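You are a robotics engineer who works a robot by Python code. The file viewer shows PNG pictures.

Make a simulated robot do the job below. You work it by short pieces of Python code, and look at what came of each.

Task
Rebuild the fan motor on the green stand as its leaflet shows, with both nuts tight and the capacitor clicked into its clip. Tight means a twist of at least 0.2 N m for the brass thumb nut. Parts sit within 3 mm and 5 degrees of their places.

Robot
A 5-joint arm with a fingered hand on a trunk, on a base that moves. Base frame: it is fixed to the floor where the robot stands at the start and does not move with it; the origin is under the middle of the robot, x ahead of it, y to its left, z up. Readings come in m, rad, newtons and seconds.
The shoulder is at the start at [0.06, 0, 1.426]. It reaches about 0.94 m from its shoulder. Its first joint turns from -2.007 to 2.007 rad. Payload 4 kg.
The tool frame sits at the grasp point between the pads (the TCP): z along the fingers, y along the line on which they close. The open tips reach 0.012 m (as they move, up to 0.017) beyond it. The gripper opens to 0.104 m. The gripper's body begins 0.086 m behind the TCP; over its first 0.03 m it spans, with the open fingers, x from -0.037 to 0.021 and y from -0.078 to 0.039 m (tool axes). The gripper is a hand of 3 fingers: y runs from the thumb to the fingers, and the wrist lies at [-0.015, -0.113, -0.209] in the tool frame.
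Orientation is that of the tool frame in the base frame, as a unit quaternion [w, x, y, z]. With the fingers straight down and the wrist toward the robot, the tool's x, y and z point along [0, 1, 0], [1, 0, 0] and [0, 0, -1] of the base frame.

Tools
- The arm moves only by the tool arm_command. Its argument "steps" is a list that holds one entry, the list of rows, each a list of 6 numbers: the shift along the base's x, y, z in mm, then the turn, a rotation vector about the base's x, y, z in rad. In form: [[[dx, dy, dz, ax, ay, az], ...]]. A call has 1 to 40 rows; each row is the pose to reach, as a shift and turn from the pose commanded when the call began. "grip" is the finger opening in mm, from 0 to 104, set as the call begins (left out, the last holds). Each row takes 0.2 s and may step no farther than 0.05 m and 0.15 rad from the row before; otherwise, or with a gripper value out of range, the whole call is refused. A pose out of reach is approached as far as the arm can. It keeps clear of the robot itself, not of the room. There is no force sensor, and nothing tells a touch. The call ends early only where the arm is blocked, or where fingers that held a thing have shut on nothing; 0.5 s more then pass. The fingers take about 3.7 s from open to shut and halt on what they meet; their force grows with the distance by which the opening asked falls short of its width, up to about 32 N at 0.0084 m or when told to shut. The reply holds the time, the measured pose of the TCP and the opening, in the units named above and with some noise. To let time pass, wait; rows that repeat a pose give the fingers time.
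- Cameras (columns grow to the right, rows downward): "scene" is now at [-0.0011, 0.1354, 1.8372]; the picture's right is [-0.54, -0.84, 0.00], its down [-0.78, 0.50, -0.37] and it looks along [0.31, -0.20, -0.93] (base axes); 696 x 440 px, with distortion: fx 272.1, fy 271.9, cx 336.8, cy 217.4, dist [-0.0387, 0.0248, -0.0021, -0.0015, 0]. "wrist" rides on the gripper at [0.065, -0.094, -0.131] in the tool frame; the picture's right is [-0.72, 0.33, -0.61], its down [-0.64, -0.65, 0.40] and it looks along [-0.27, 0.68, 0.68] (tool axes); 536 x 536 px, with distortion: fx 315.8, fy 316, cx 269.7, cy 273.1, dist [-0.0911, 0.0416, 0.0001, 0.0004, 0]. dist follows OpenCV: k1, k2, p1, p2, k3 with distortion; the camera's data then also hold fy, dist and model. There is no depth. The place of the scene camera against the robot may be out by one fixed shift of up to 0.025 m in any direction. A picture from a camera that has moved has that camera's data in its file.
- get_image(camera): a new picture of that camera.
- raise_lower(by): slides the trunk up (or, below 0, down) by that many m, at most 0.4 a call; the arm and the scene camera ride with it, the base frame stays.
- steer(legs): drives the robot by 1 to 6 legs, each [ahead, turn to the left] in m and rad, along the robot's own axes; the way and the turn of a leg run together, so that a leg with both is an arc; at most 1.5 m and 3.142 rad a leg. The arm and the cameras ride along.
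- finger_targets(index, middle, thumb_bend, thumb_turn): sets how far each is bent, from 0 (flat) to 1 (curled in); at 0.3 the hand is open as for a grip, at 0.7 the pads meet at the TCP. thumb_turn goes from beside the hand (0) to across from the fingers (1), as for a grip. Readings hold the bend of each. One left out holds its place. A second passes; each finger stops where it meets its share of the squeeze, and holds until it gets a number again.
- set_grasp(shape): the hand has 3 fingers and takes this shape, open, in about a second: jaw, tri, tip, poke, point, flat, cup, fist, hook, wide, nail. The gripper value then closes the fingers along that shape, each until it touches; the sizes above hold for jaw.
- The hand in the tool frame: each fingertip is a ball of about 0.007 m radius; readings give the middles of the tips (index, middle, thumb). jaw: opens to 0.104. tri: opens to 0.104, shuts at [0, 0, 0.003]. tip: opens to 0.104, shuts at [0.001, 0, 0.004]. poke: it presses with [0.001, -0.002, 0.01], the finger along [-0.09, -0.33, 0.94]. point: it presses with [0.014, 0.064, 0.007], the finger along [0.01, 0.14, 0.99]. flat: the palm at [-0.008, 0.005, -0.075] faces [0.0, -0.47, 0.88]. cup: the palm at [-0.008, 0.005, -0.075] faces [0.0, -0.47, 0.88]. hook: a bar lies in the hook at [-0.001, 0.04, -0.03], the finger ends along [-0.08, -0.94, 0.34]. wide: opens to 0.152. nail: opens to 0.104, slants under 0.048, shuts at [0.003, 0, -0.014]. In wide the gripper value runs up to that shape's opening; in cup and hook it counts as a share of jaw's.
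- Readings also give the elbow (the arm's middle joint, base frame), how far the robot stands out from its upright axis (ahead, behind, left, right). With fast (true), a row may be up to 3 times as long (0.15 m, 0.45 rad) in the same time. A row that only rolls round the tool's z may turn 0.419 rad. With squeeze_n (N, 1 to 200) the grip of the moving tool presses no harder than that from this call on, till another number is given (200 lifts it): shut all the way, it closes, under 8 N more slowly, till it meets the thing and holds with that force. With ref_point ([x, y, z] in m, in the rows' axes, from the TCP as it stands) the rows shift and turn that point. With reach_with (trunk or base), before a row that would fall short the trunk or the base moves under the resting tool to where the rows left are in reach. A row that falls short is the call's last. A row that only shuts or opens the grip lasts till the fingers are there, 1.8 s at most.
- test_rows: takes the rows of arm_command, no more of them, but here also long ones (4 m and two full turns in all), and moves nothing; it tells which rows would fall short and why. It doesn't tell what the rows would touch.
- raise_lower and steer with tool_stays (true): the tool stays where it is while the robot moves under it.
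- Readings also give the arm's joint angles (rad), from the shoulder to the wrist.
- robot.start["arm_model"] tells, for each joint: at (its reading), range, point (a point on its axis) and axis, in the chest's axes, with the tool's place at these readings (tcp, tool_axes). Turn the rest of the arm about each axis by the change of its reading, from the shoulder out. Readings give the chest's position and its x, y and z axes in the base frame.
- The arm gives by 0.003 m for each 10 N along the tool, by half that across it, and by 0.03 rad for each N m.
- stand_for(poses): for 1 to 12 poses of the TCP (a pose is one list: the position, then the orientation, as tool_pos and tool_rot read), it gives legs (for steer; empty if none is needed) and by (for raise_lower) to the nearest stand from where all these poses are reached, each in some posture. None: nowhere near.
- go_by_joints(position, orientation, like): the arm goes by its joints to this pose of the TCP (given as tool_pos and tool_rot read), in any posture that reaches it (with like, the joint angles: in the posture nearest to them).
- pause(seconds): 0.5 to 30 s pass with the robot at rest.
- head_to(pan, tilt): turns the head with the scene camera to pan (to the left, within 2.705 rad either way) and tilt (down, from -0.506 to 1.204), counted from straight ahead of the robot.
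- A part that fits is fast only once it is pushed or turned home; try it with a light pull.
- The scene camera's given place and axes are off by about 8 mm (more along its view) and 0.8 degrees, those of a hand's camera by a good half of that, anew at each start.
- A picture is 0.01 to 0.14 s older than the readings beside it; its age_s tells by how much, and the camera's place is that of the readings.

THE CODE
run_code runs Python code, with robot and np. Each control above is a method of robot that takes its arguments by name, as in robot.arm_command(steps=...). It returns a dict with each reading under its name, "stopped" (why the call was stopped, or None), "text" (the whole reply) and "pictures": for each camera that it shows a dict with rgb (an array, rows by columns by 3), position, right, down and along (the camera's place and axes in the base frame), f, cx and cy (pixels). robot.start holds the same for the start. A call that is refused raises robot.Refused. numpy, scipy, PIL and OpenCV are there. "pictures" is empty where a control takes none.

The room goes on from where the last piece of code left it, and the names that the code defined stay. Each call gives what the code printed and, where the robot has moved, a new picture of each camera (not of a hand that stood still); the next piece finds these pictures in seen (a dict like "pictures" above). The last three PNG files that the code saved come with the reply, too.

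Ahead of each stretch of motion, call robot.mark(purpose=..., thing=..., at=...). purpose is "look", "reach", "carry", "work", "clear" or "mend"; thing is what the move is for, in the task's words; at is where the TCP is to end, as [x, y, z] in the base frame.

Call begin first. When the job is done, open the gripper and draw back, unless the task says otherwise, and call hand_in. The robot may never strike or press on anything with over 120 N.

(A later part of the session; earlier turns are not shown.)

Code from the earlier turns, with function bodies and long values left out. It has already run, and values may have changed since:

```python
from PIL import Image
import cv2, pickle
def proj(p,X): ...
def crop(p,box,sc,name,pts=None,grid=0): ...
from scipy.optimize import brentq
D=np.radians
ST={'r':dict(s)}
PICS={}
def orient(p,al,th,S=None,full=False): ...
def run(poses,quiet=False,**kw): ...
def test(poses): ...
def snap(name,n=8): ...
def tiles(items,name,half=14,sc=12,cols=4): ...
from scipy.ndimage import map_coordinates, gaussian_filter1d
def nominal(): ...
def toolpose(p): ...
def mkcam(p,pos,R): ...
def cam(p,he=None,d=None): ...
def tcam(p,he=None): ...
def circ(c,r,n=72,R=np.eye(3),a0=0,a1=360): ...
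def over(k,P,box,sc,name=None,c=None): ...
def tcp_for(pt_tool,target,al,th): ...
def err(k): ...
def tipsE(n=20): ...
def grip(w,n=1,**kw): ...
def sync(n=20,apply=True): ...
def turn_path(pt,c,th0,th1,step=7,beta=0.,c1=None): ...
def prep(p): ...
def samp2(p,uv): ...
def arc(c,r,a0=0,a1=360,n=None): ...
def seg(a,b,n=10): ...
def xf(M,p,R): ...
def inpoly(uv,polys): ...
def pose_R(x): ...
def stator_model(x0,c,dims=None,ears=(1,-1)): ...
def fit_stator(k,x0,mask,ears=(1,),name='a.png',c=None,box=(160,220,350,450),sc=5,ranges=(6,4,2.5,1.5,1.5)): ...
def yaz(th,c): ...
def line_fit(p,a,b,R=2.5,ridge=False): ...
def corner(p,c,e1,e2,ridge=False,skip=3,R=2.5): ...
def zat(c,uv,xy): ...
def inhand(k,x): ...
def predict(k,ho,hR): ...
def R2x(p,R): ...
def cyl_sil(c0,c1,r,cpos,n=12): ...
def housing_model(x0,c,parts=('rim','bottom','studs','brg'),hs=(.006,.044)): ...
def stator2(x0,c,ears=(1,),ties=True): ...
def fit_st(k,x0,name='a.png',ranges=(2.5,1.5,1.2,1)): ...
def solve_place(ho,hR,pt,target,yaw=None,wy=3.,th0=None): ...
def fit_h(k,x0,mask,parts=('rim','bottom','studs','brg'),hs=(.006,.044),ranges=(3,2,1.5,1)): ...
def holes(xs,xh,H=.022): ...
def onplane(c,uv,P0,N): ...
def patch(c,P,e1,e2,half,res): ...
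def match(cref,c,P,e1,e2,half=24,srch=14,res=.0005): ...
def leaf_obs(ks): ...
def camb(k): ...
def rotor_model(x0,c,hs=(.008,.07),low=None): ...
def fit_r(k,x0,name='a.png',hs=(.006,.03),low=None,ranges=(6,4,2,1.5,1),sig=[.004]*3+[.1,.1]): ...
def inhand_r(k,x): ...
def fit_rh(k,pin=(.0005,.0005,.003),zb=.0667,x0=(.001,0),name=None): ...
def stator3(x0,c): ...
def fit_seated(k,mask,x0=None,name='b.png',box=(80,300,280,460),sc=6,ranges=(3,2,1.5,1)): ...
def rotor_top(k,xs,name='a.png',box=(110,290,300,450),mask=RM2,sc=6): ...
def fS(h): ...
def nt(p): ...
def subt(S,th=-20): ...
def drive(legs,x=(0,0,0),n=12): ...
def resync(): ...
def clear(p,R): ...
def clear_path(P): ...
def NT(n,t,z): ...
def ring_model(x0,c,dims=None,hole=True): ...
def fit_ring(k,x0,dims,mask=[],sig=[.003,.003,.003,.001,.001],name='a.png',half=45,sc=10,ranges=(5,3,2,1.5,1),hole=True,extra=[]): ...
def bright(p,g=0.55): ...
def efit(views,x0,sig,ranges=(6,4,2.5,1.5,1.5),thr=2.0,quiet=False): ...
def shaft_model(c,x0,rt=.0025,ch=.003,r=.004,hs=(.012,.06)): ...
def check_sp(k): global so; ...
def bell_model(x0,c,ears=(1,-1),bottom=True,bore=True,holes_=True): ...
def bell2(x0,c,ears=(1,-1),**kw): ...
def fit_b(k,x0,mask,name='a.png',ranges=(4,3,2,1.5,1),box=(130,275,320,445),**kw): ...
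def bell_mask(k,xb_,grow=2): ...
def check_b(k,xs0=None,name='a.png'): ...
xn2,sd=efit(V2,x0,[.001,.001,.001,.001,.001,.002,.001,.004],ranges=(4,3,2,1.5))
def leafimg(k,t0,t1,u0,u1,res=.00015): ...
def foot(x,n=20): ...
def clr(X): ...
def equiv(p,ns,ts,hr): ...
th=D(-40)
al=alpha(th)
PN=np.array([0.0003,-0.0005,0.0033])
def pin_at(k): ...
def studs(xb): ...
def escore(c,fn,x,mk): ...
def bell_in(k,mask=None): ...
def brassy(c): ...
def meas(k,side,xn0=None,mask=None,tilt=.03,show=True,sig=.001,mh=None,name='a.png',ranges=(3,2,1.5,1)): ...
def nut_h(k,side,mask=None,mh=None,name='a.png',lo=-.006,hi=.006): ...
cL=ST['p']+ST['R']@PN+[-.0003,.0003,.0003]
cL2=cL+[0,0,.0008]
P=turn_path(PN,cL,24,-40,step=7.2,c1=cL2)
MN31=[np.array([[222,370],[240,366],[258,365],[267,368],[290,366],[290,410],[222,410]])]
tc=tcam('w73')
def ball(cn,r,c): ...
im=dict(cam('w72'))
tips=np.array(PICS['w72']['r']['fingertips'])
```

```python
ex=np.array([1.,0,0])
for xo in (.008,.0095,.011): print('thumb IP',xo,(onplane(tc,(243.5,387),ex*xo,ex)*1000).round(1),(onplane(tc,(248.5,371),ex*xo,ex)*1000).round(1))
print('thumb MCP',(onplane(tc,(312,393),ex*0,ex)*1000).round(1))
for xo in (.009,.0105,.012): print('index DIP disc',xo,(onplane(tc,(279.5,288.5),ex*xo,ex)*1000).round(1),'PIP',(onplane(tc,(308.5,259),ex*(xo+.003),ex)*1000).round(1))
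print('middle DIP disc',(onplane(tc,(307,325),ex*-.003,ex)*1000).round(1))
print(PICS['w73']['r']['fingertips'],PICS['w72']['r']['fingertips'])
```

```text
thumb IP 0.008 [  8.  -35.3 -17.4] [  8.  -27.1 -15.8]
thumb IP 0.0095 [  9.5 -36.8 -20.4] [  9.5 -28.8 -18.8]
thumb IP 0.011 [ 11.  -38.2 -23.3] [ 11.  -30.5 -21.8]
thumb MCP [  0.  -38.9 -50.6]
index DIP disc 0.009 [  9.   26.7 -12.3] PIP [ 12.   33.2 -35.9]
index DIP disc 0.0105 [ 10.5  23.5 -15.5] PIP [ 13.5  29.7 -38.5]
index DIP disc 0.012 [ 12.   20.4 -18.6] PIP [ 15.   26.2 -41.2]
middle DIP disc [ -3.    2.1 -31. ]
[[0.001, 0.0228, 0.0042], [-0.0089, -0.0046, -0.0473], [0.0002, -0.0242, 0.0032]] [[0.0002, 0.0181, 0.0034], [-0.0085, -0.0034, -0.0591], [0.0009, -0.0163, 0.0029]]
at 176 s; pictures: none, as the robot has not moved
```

```python
def stud_cmd(k,side,mh=None):
    p=PICS[k]; xb,_=bell_in(k,mh); return p['cp']+p['cR']@PN-(pin_at(k)-studs(xb)[side])
SC=np.array([stud_cmd(k,0) for k in('w66','w67','w69','w70','w71','w73')]); print((SC*1000).round(1)); sL=SC.mean(0); print(sL)
def cap_dist(tip,u,top,L=.02):
    Q=tip+np.linspace(0,L,41)[:,None]*u-top; dr=np.maximum(np.hypot(Q[:,0],Q[:,1])-.0126,0); dz=np.maximum(np.maximum(Q[:,2],-.0085-Q[:,2]),0); return np.hypot(dr,dz).min()
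def orbit(top0,top1,tipt,ut,a0,turns,al,th,gap=.005,dep=.0035,n=16):
    out=[]; N=int(round(n*turns))
    for i in range(N+1):
        u=i/N; top=np.array(top0)*(1-u)+np.array(top1)*u; a=a0-2*np.pi*turns*u; e=np.array([np.cos(a),np.sin(a),0]); R=orient(top+.018*e-ST['R']@tipt,al,th)
        rr=brentq(lambda r:cap_dist(top+r*e-[0,0,dep],R@ut,top)-gap,.0135,.04); p=tcp_for(tipt,top+rr*e-[0,0,dep],al,th); out.append((p,orient(p,al,th)))
    return out
TT=np.array([0.0002,-0.0242,0.003]); UT=np.array([0,-np.sin(D(28)),-np.cos(D(28))])
a0=np.arctan2(-ST['R'][1,1],-ST['R'][0,1])
O=orbit(sL+[0,0,.0016],sL+[0,0,.0006],TT,UT,a0,1,al,th)
print([(round(np.hypot(*(p+R@TT-sL)[:2])*1000,1)) for p,R in O]); print((O[0][0]-ST['p'])*1000); test(O); clear_path(O)
```

```text
[[551.6 -55.9 913.6]
 [551.6 -55.5 913. ]
 [552.1 -55.8 912.3]
 [551.5 -55.5 912.2]
 [551.8 -56.  912.3]
 [551.9 -55.2 912.8]]
[ 0.5517 -0.0557  0.9127]
[np.float64(17.6), np.float64(17.6), np.float64(17.6), np.float64(17.6), np.float64(17.6), np.float64(17.6), np.float64(17.8), np.float64(19.0), np.float64(20.4), np.float64(21.4), np.float64(21.6), np.float64(21.0), np.float64(19.7), np.float64(18.3), np.float64(17.6), np.float64(17.6), np.float64(17.6)]
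[4.5131 4.3484 1.3348]
every row is in reach
fingertips at the last pose, as now bent (base frame): [[0.576, -0.039, 0.909], [0.545, -0.042, 0.96], [0.538, -0.066, 0.91]] 17
{'wall': np.float64(0.282), 'table': np.float64(0.101), 'coil': np.float64(0.522), 'fan': np.float64(0.125)}
at 176 s; pictures: scene, wrist
```

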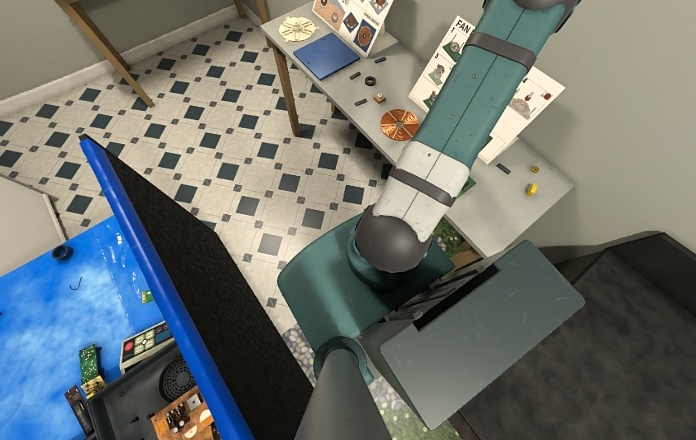

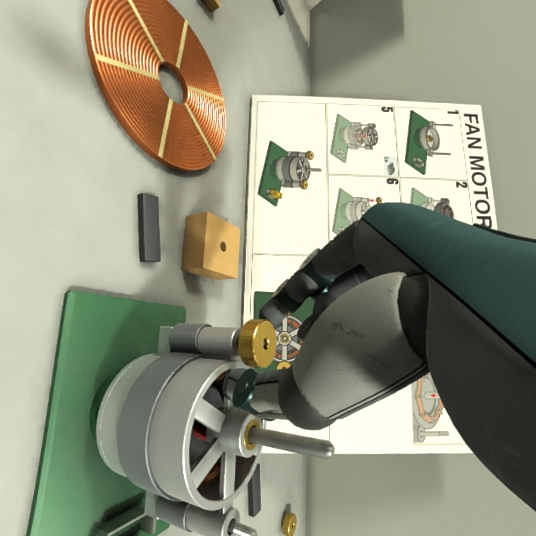

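```python
O=orbit(sL+[0,0,.0016],sL+[0,0,.0004],TT,UT,a0,1,al,th,gap=.0055)
robot.mark(purpose='work',thing='brass thumb nut',at=[float(v) for v in O[-1][0]])
run(O)
snap('w74',8); err('w74'); print(ST['r']['fingertips'])
xb,xn,st=nut_h('w74',0,mask=MN31)
```

```text
t 180.0 stop None pos [0.5555, -0.051, 0.9123] err mm [-0.4 -0.  -0.1] rot err deg [-0.07  0.28  0.14] w 0.0296 bend [0.57, 0.93, 0.58, 1.0] q [1.121, 0.852, 0.0, 2.129, 0.0, -0.611, -0.7] chest [0.0235, -0.1445, 1.2551]
   joints allow a turn about the tool's z of [0.0, 0.0]
w74 true-cmd mm [-0.02  0.92  0.31] deg [-0.13  0.44  0.09]
[[0.001, 0.0228, 0.0042], [-0.0089, -0.0046, -0.0473], [0.0002, -0.0242, 0.0032]]
w74 bell [ 0.5404 -0.1002  0.8967] 45 | nut top - stud top mm [-0.1 -0.2  1.3] tilt [-1.2 -0.8] in tool [-2.8 -5.6 -1.2] | pinch - stud top [ 3.6  3.4 -4.2]
at 180 s; pictures: scene, wrist, a.png
```

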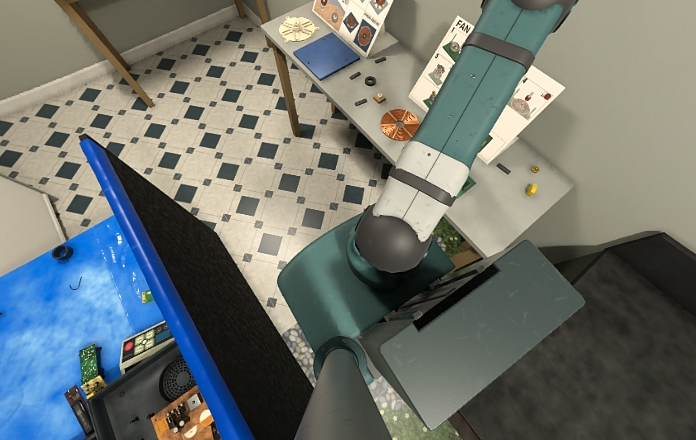

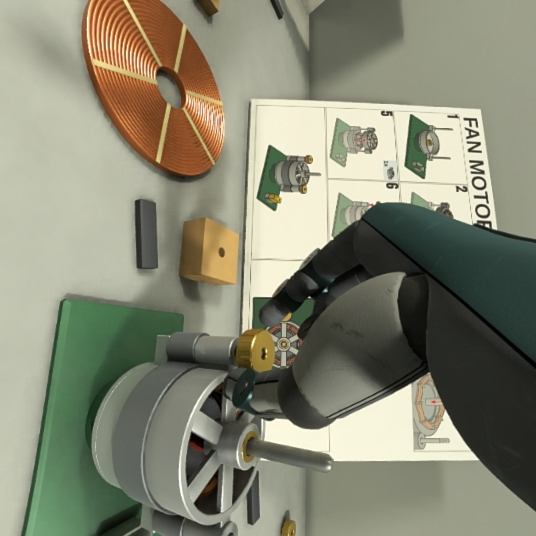

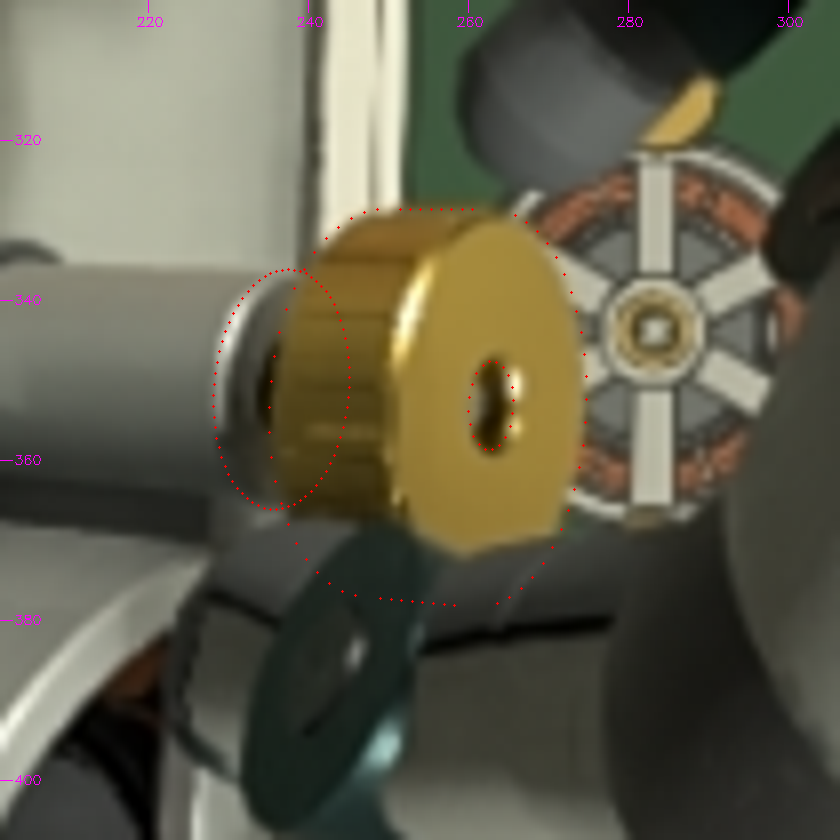

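```python
def rect(k,side,off=0.,mh=None,sc=25,xr=16,z0=-22,z1=12):
    c=cam(k); st=studs(bell_in(k,mh)[0])[side]; v=st-c['position']; v[2]=0; v/=np.linalg.norm(v); e=np.cross(v,[0,0,1.])
    X,Z=np.meshgrid(np.arange(-xr,xr,1/sc),np.arange(z1,z0,-1/sc)); P=st+off*v+X[...,None]*e/1000+Z[...,None]*np.array([0,0,.001])
    uv=proj(c,P.reshape(-1,3)).reshape(X.shape+(2,)).astype(np.float32); im=cv2.remap(c['rgb'].astype(np.float32),uv[...,0],uv[...,1],cv2.INTER_CUBIC)
    return np.clip(im,0,255).astype(np.uint8)
ims=[rect(k,0,sc=14) for k in('w71','w73','w74')]
im=np.hstack(ims)
for z in range(-20,12,2): cv2.line(im,(0,(12-z)*14),(10,(12-z)*14),(255,0,0),1); cv2.putText(im,str(z),(12,(12-z)*14+4),0,.4,(255,0,0),1)
Image.fromarray(im).save('a.png')
import matplotlib; matplotlib.use('Agg')
```

```text
Traceback (most recent call last):
  File "code111", line 10, in <module>
    import matplotlib; matplotlib.use('Agg')
    ^^^^^^^^^^^^^^^^^
ModuleNotFoundError: No module named 'matplotlib'
at 180 s; pictures: a.png
```

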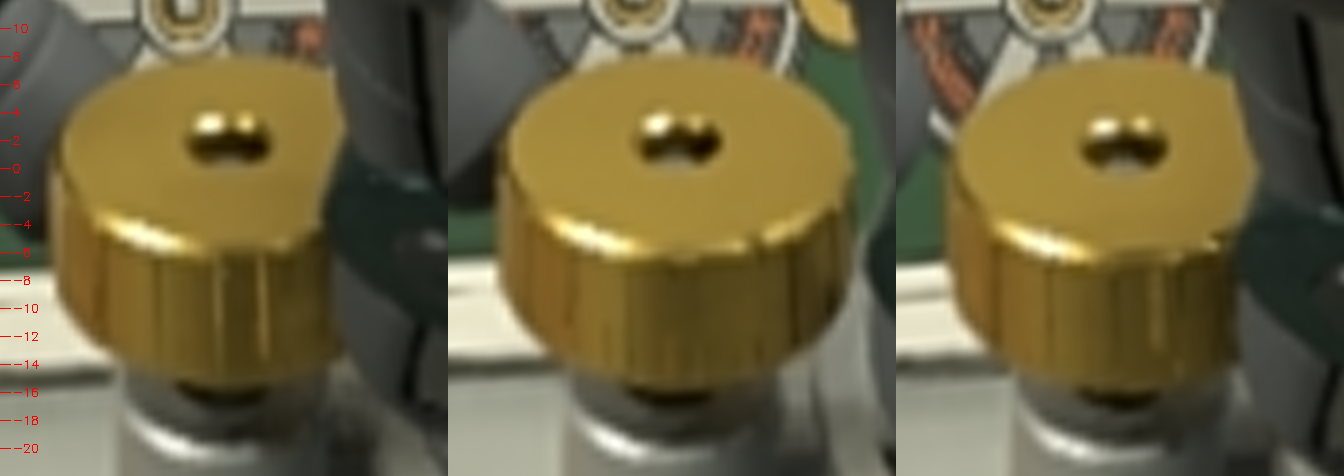

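```python
def edges_z(k,side,mh=None):
    im=rect(k,side,mh=mh,sc=20,xr=3).astype(float); pr=im[:,30:90].mean(1); z=np.arange(12,-22,-1/20)
    g=np.linalg.norm(gaussian_filter1d(pr,3,axis=0,order=1),axis=1)*20; out=[]
    for i in range(1,len(g)-1):
        if g[i]>g[i-1] and g[i]>=g[i+1] and g[i]>35: out.append((round(float(z[i]),2),int(g[i])))
    print(k,out)
for k in('w71','w73','w74'): edges_z(k,0)
```

```text
w71 [(10.95, 41), (3.85, 137), (2.6, 316), (0.6, 132), (-5.65, 53), (-6.2, 55), (-15.75, 82), (-17.1, 57), (-19.75, 178), (-21.1, 85)]
w73 [(9.1, 73), (8.2, 67), (3.8, 137), (2.7, 227), (0.75, 146), (-6.55, 100), (-15.95, 105), (-17.05, 68), (-19.95, 158), (-21.0, 79)]
w74 [(11.75, 134), (10.85, 45), (8.15, 81), (3.5, 145), (2.5, 252), (0.55, 137), (-5.85, 53), (-6.75, 54), (-16.0, 102), (-17.25, 86), (-19.95, 175), (-21.0, 106)]
at 180 s; pictures: none, as the robot has not moved
```

```python
O=orbit(sL+[0,0,.0012],sL+[0,0,.0002],TT,UT,a0,1,al,th,gap=.0033)
run(O)
snap('w75',8); err('w75'); print(ST['r']['fingertips'])
xb,xn,st=nut_h('w75',0,mask=MN31); edges_z('w75',0)
```

```text
t 183.9 stop None pos [0.5583, -0.0504, 0.912] err mm [ 0.7 -0.7 -0.2] rot err deg [-0.09  0.04  0.16] w 0.0303 bend [0.57, 0.93, 0.58, 1.0] q [1.117, 0.855, 0.0, 2.122, 0.0, -0.611, -0.7] chest [0.0235, -0.1445, 1.2551]
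   joints allow a turn about the tool's z of [0.0, 0.0]
w75 true-cmd mm [0.6  0.32 0.78] deg [-0.11  0.17  0.05]
[[0.001, 0.0228, 0.0042], [-0.0089, -0.0046, -0.0473], [0.0004, -0.0248, 0.0033]]
w75 bell [ 0.5404 -0.1013  0.8967] 44 | nut top - stud top mm [-0.1 -0.2  0.9] tilt [-1.5 -0.9] in tool [-2.6 -8.6 -0.6] | pinch - stud top [ 5.9  5.3 -3.9]
w75 [(11.8, 137), (11.0, 42), (7.7, 85), (3.2, 116), (2.25, 260), (0.8, 135), (-6.9, 58), (-16.4, 85), (-17.55, 39), (-19.9, 175), (-21.15, 79)]
at 184 s; pictures: scene, wrist, a.png
```

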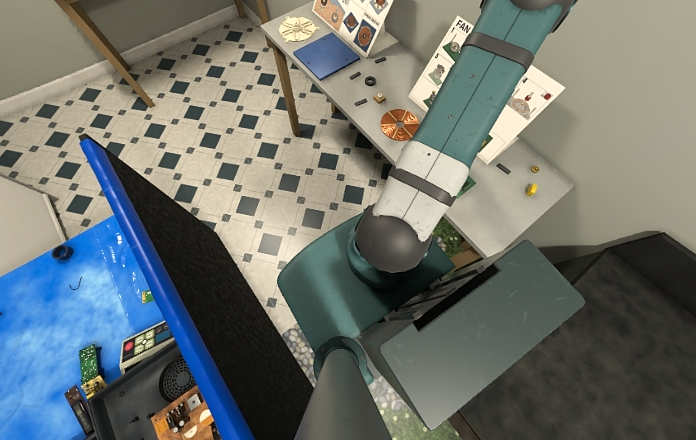

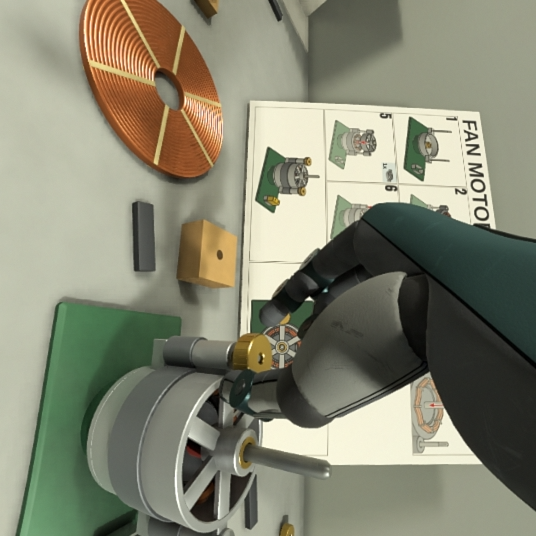

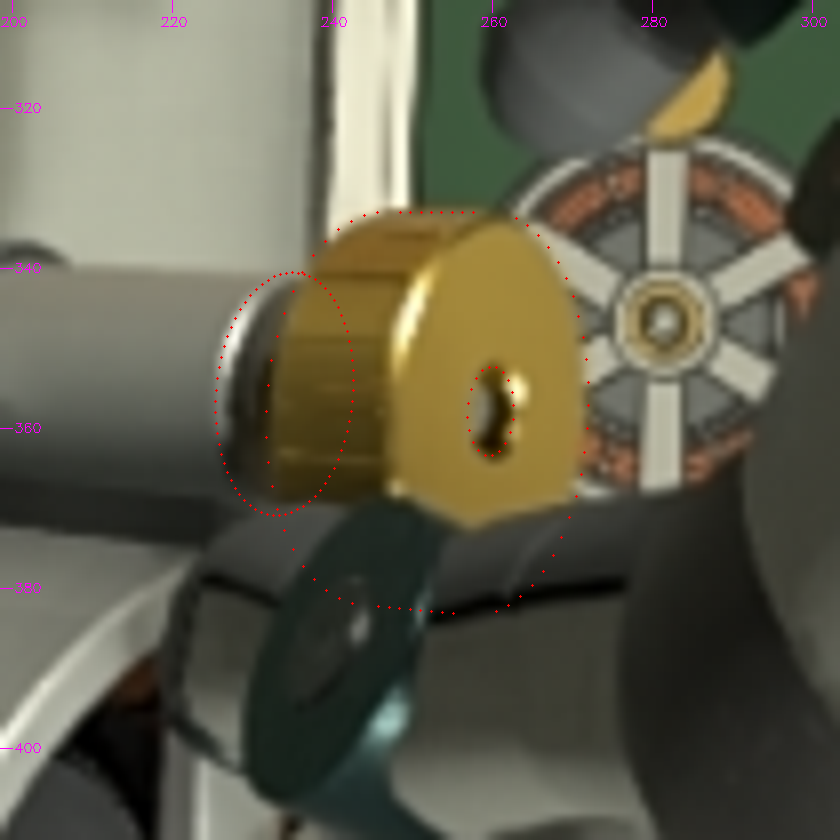

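```python
ims=[(255*(rect(k,0,sc=20,z1=6,z0=-24)/255.)**.5).astype(np.uint8) for k in('w71','w73','w74','w75')]
Image.fromarray(np.vstack([np.hstack(ims[:2]),np.hstack(ims[2:])])).save('a.png')
A=crop(cam('w72'),(70,85,150,165),8,None); B=crop(cam('w72'),(160,35,260,115),8,None)
Image.fromarray(np.hstack([A,B])).save('b.png')
def gam(k,g=.6):
    c=dict(cam(k)); c['rgb']=255*(np.clip(c['rgb'],0,255)/255)**g; return c
its=[]
for k in ('w66','w69','w71'): its.append((gam(k),proj(cam(k),xn2[:3]-[0,0,.006])[0]))
its.append((gam('w64',.45),(243,343)));its.append((gam('w63',.45),(178,342)));its.append((gam('w66',.8),(240,343)))
tiles(its,'c.png',half=19,sc=11,cols=3)
```

```text
at 184 s; pictures: a.png, b.png, c.png
```

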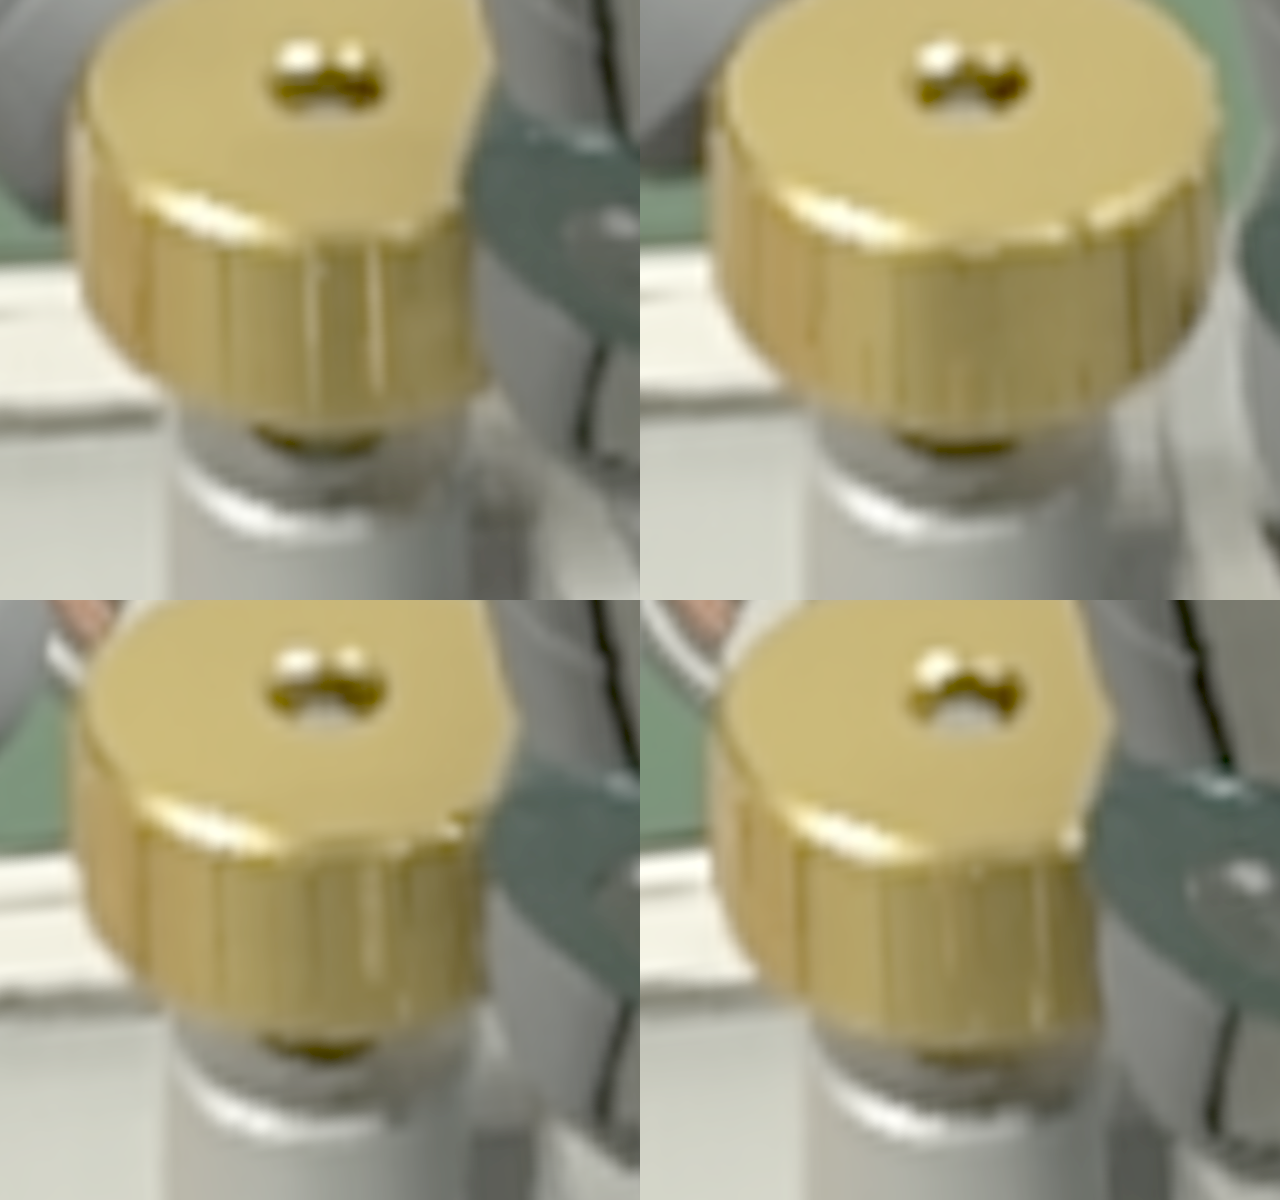

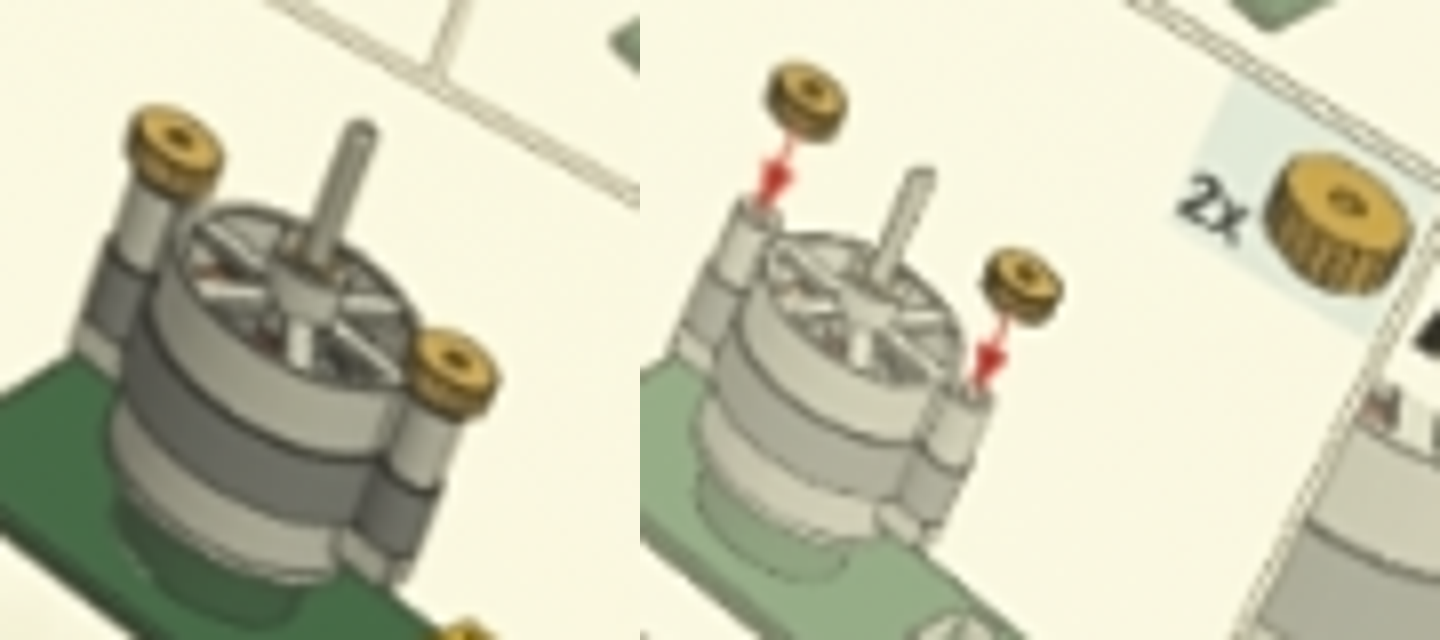

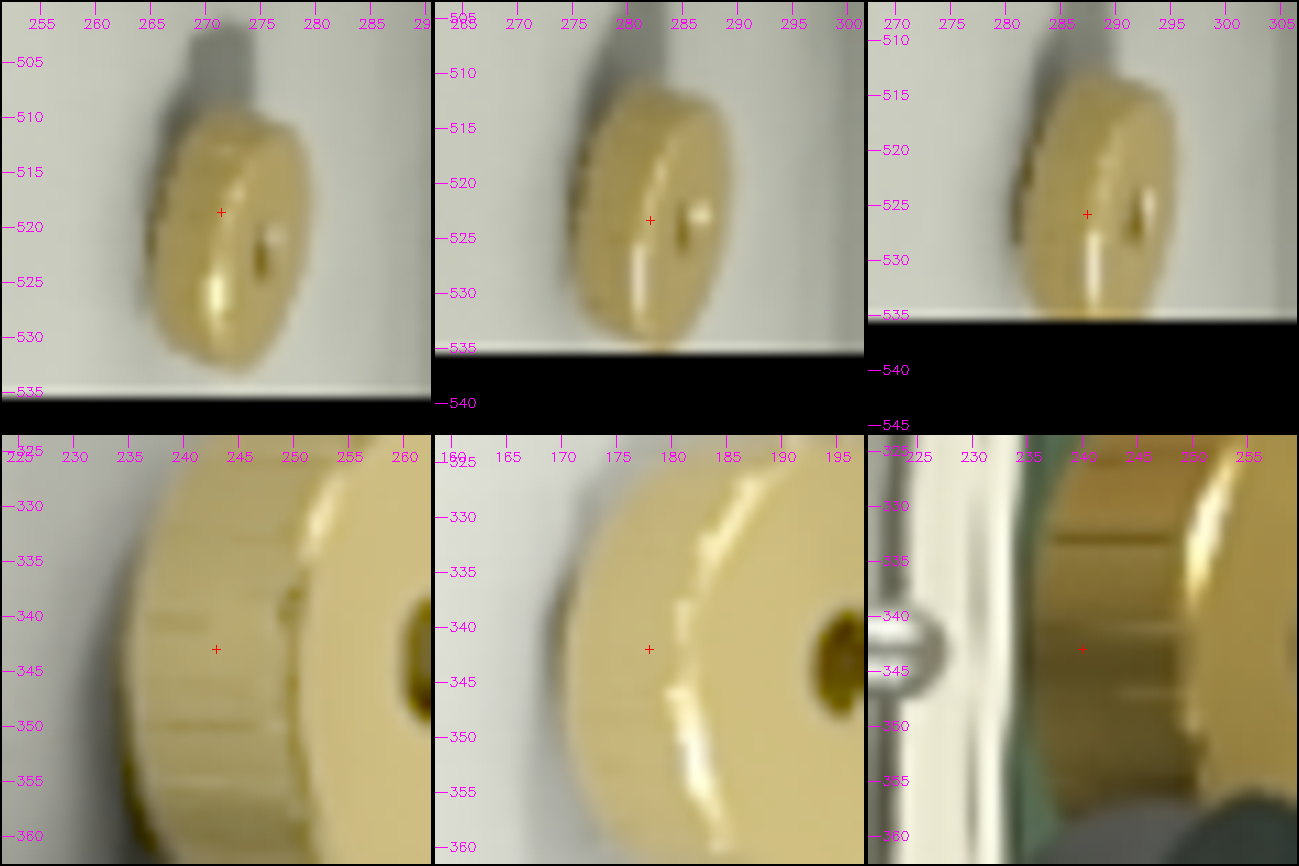

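```python
O=orbit(sL+[0,0,.0008],sL+[0,0,.0000],TT,UT,a0,1,al,th,gap=.003,n=20)[1:]
ims=[]
for i,k in enumerate(('w76','w77','w78','w79')):
    run(O[5*i:5*i+5],quiet=True); snap(k,5); print(ST['r']['fingertips'],ST['r']['bend'],ST['r']['stopped']); err(k)
    xb,_=bell_in(k); st=studs(xb)[0]; a_,R_=toolpose(PICS[k]); tp=a_+R_@np.array(ST['r']['fingertips'][2]); print('   thumb tip - stud',((tp-st)*1000).round(1),round(np.hypot(*(tp-st)[:2])*1000,1),'cmd r',round(np.hypot(*(ST['p']+ST['R']@TT-sL)[:2])*1000,1))
    ims.append(crop(gam(k,.7),(190,330,300,440),6,None,grid=20))
Image.fromarray(np.vstack([np.hstack(ims[:2]),np.hstack(ims[2:])])).save('b.png')
xb,xn,st=nut_h('w79',0,mask=MN31); edges_z('w79',0)
```

```text
[[0.001, 0.0228, 0.0042], [-0.0089, -0.0046, -0.0473], [0.0021, -0.0244, 0.0023]] [0.57, 0.93, 0.59, 1.0] None
w76 true-cmd mm [-1.68  0.26  0.83] deg [ 0.02  0.27 -0.07]
   thumb tip - stud [-13.   12.6  -3.8] 18.1 cmd r 15.6
[[0.001, 0.0228, 0.0042], [-0.0089, -0.0046, -0.0473], [-0.0024, -0.0206, 0.0034]] [0.57, 0.93, 0.6, 1.0] None
w77 true-cmd mm [ 0.42 -0.34  1.9 ] deg [-0.04  0.29  0.15]
   thumb tip - stud [18.8 11.6 -1.5] 22.1 cmd r 18.1
[[0.001, 0.0228, 0.0042], [-0.0089, -0.0046, -0.0473], [-0.0008, -0.0319, 0.0043]] [0.57, 0.93, 0.54, 1.0] None
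w78 true-cmd mm [ 1.44 -0.27  0.51] deg [-0.14  0.08  0.29]
   thumb tip - stud [  4.9 -20.2  -3.4] 20.8 cmd r 17.5
[[0.001, 0.0228, 0.0042], [-0.0089, -0.0046, -0.0473], [0.0012, -0.0232, 0.0026]] [0.57, 0.93, 0.57, 1.0] None
w79 true-cmd mm [-1.89  0.41 -0.27] deg [-0.06  0.09  0.22]
   thumb tip - stud [-14.3  -8.1  -5. ] 16.5 cmd r 15.6
w79 bell [ 0.5395 -0.1002  0.8968] 45 | nut top - stud top mm [-0.1 -0.2  0.3] tilt [-1.2 -1.8] in tool [-3.1 -7.  -1.2] | pinch - stud top [ 4.6  4.5 -5.2]
w79 [(11.55, 42), (10.85, 310), (10.15, 102), (7.25, 76), (2.85, 124), (1.8, 239), (0.75, 160), (-1.3, 40), (-6.45, 59), (-7.35, 50), (-16.55, 61), (-19.7, 177), (-20.75, 71)]
at 190 s; pictures: scene, wrist, b.png, a.png
```

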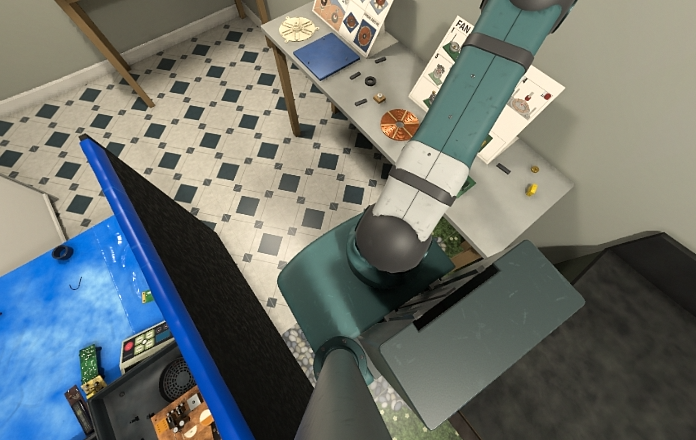

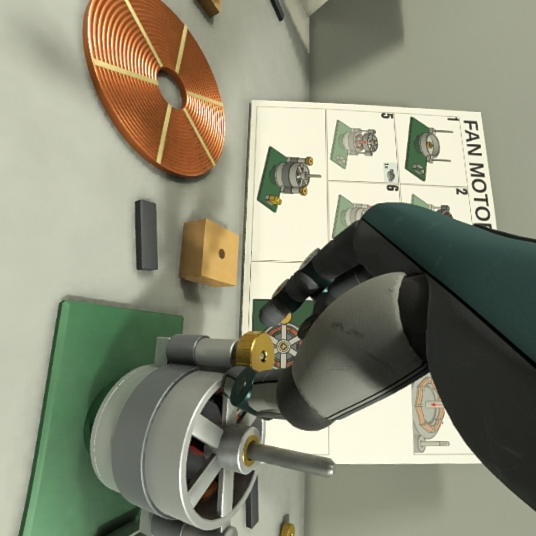

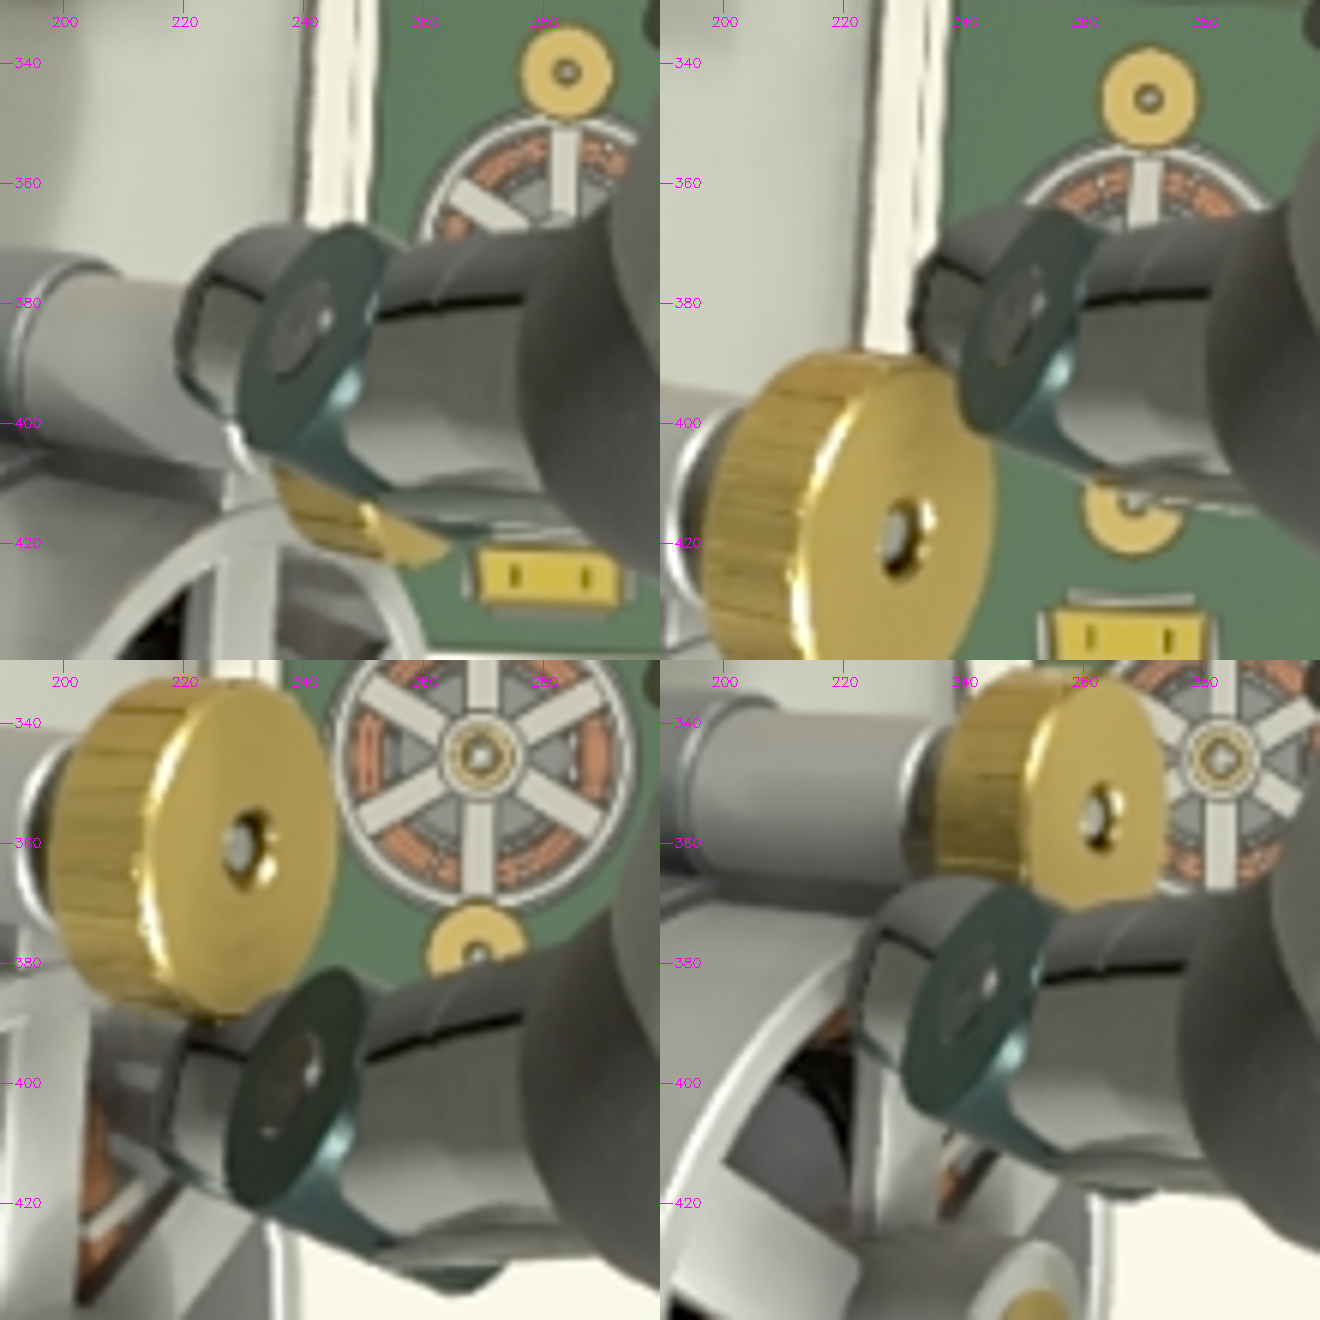

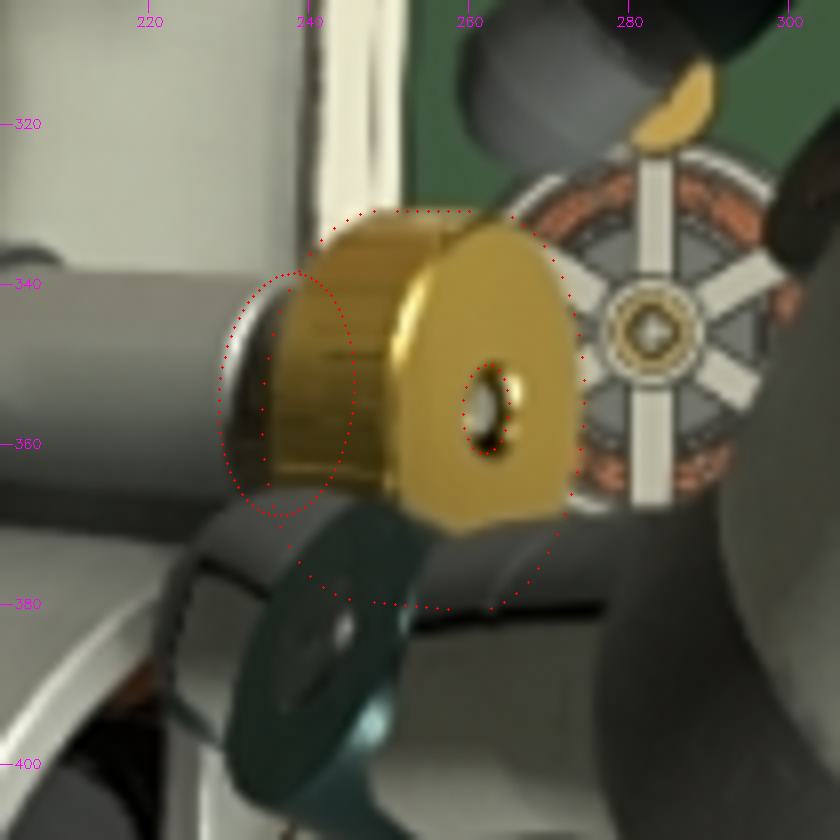

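```python
UT=np.array([0,-np.sin(D(32)),-np.cos(D(32))])
O=orbit(sL+[0,0,.0003],sL+[0,0,-.0008],TT,UT,a0,2,al,th,gap=.003,n=18)[1:]
run(O); snap('w80',6); print(ST['r']['fingertips'])
xb,xn,st=nut_h('w80',0,mask=MN31); edges_z('w80',0)
```

```text
t 197.5 stop None pos [0.5586, -0.0511, 0.9104] err mm [ 0.7 -1.6 -0.8] rot err deg [-0.13 -0.09  0.01] w 0.0301 bend [0.57, 0.93, 0.58, 1.0] q [1.119, 0.862, 0.0, 2.121, 0.0, -0.62, -0.7] chest [0.0234, -0.1447, 1.2551]
   joints allow a turn about the tool's z of [0.0, 0.0]
[[0.001, 0.0228, 0.0042], [-0.0089, -0.0046, -0.0473], [-0.0007, -0.0241, 0.0029]]
w80 bell [ 0.5413 -0.1012  0.8969] 45 | nut top - stud top mm [-0.1 -0.4 -0.4] tilt [-1.7 -0.4] in tool [-2.8 -7.6 -2.2] | pinch - stud top [ 5.5  4.1 -6.7]
w80 [(11.1, 35), (10.4, 271), (9.65, 50), (6.35, 84), (1.9, 102), (1.05, 92), (-0.05, 46), (-1.0, 118), (-2.0, 110), (-7.95, 57), (-17.7, 100), (-19.7, 136)]
at 197 s; pictures: scene, wrist, a.png
```

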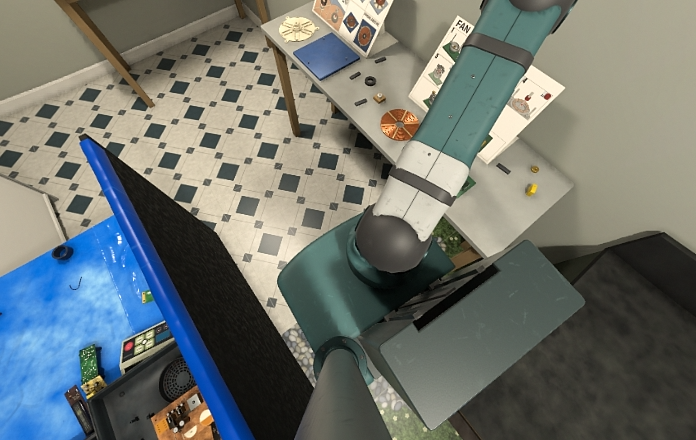

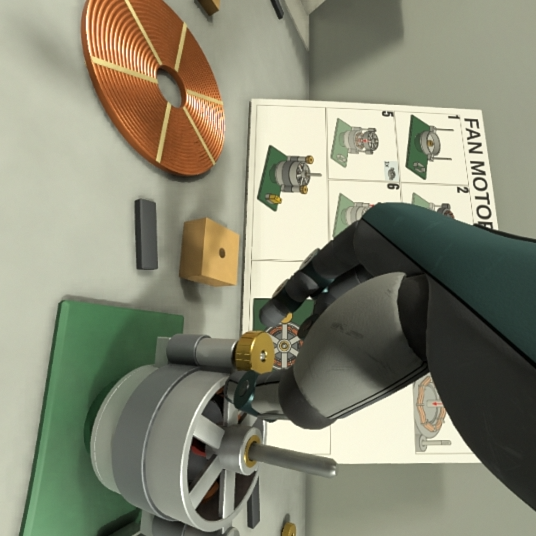

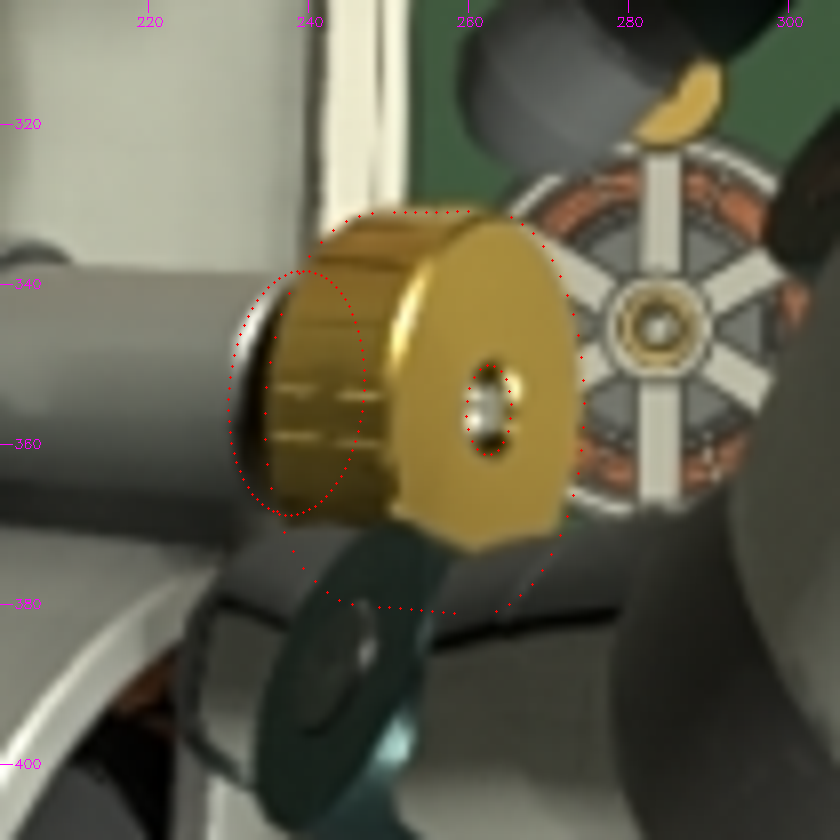

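```python
O=orbit(sL+[0,0,-.0006],sL+[0,0,-.0011],TT,UT,a0,1,al,th,gap=.0028,n=18)[1:]
run(O); snap('w81',6); print(ST['r']['fingertips'])
xb,xn,st=nut_h('w81',0,mask=MN31); edges_z('w81',0)
```

```text
t 201.6 stop None pos [0.5582, -0.0508, 0.9102] err mm [ 0.2 -1.4 -0.7] rot err deg [-0.08  0.01 -0.02] w 0.0301 bend [0.57, 0.93, 0.58, 1.0] q [1.119, 0.862, 0.0, 2.121, 0.0, -0.618, -0.7] chest [0.0234, -0.1447, 1.2551]
   joints allow a turn about the tool's z of [0.0, 0.0]
[[0.001, 0.0228, 0.0042], [-0.0089, -0.0046, -0.0473], [0.0004, -0.0253, 0.0029]]
w81 bell [ 0.5412 -0.1001  0.8964] 43 | nut top - stud top mm [-0.1 -0.2 -0.7] tilt [-1.3 -0.7] in tool [-1.6 -8.1 -1.5] | pinch - stud top [ 6.3  3.9 -5.9]
w81 [(11.7, 39), (11.0, 315), (10.3, 98), (6.25, 73), (1.5, 105), (0.3, 87), (-1.15, 115), (-2.4, 167), (-8.65, 60), (-9.25, 44), (-18.35, 95), (-19.75, 85), (-20.2, 90)]
at 202 s; pictures: scene, wrist, a.png
```

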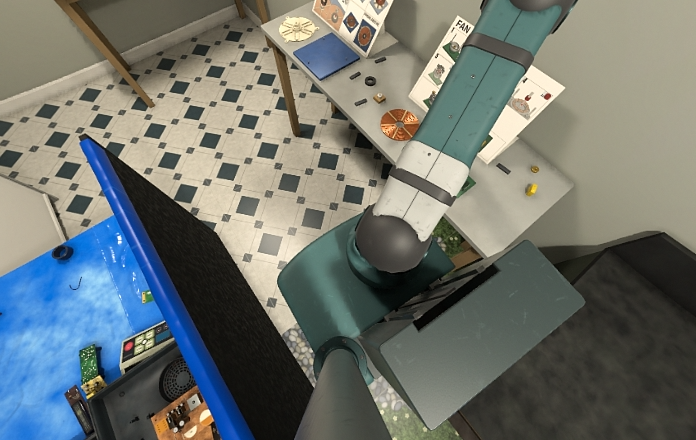

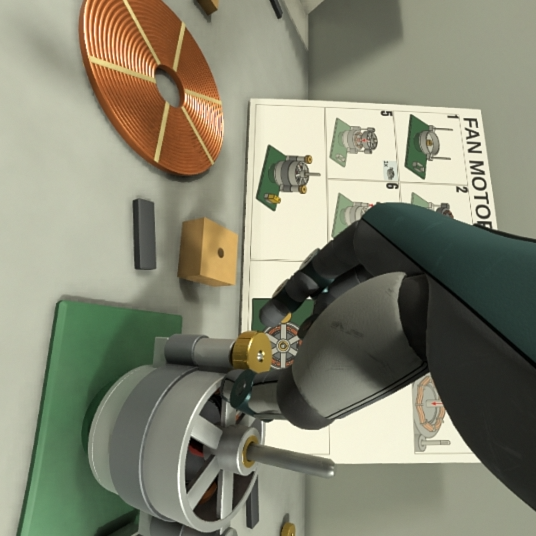

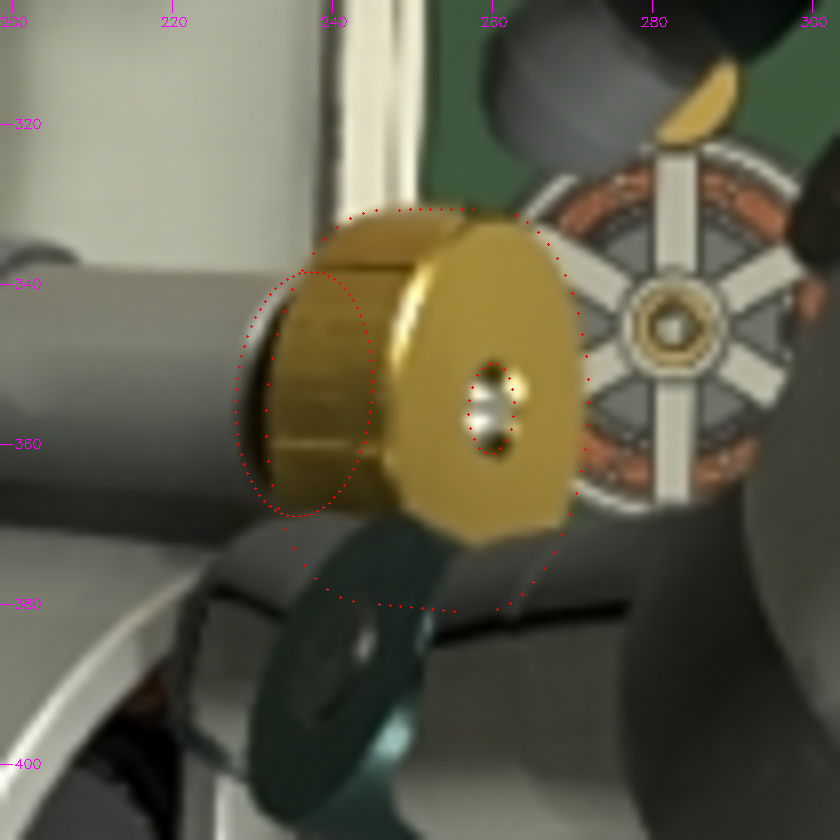

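```python
O=orbit(sL+[0,0,-.0011],sL+[0,0,-.0019],TT,UT,a0,2,al,th,gap=.0028,n=18)[1:]
run(O); snap('w82',6); print(ST['r']['fingertips'])
xb,xn,st=nut_h('w82',0,mask=MN31); edges_z('w82',0)
ims=[(255*(rect(k,0,sc=12,z1=10,z0=-26)/255.)**.7).astype(np.uint8) for k in('w80','w81','w82')]
Image.fromarray(np.hstack(ims)).save('b.png')
```

```text
t 209.2 stop None pos [0.5572, -0.0494, 0.9109] err mm [-0.8 -0.   0.8] rot err deg [-0.19  0.09  0.11] w 0.0306 bend [0.57, 0.93, 0.57, 1.0] q [1.119, 0.859, 0.0, 2.121, 0.0, -0.614, -0.702] chest [0.0233, -0.1444, 1.2551]
   joints allow a turn about the tool's z of [0.0, 0.0]
[[0.001, 0.0228, 0.0042], [-0.0089, -0.0046, -0.0473], [-0.0008, -0.0247, 0.0024]]
w82 bell [ 0.5411 -0.1009  0.8978] 45 | nut top - stud top mm [ 0.   0.1 -1.4] tilt [-1.2 -0.7] in tool [-1.4 -7.6 -0.2] | pinch - stud top [ 5.8  4.3 -5.4]
w82 [(11.35, 319), (10.65, 101), (6.75, 67), (5.85, 36), (0.95, 96), (-0.05, 51), (-1.15, 99), (-2.9, 129), (-9.85, 69), (-19.15, 74), (-20.95, 128)]
at 209 s; pictures: scene, wrist, a.png, b.png
```

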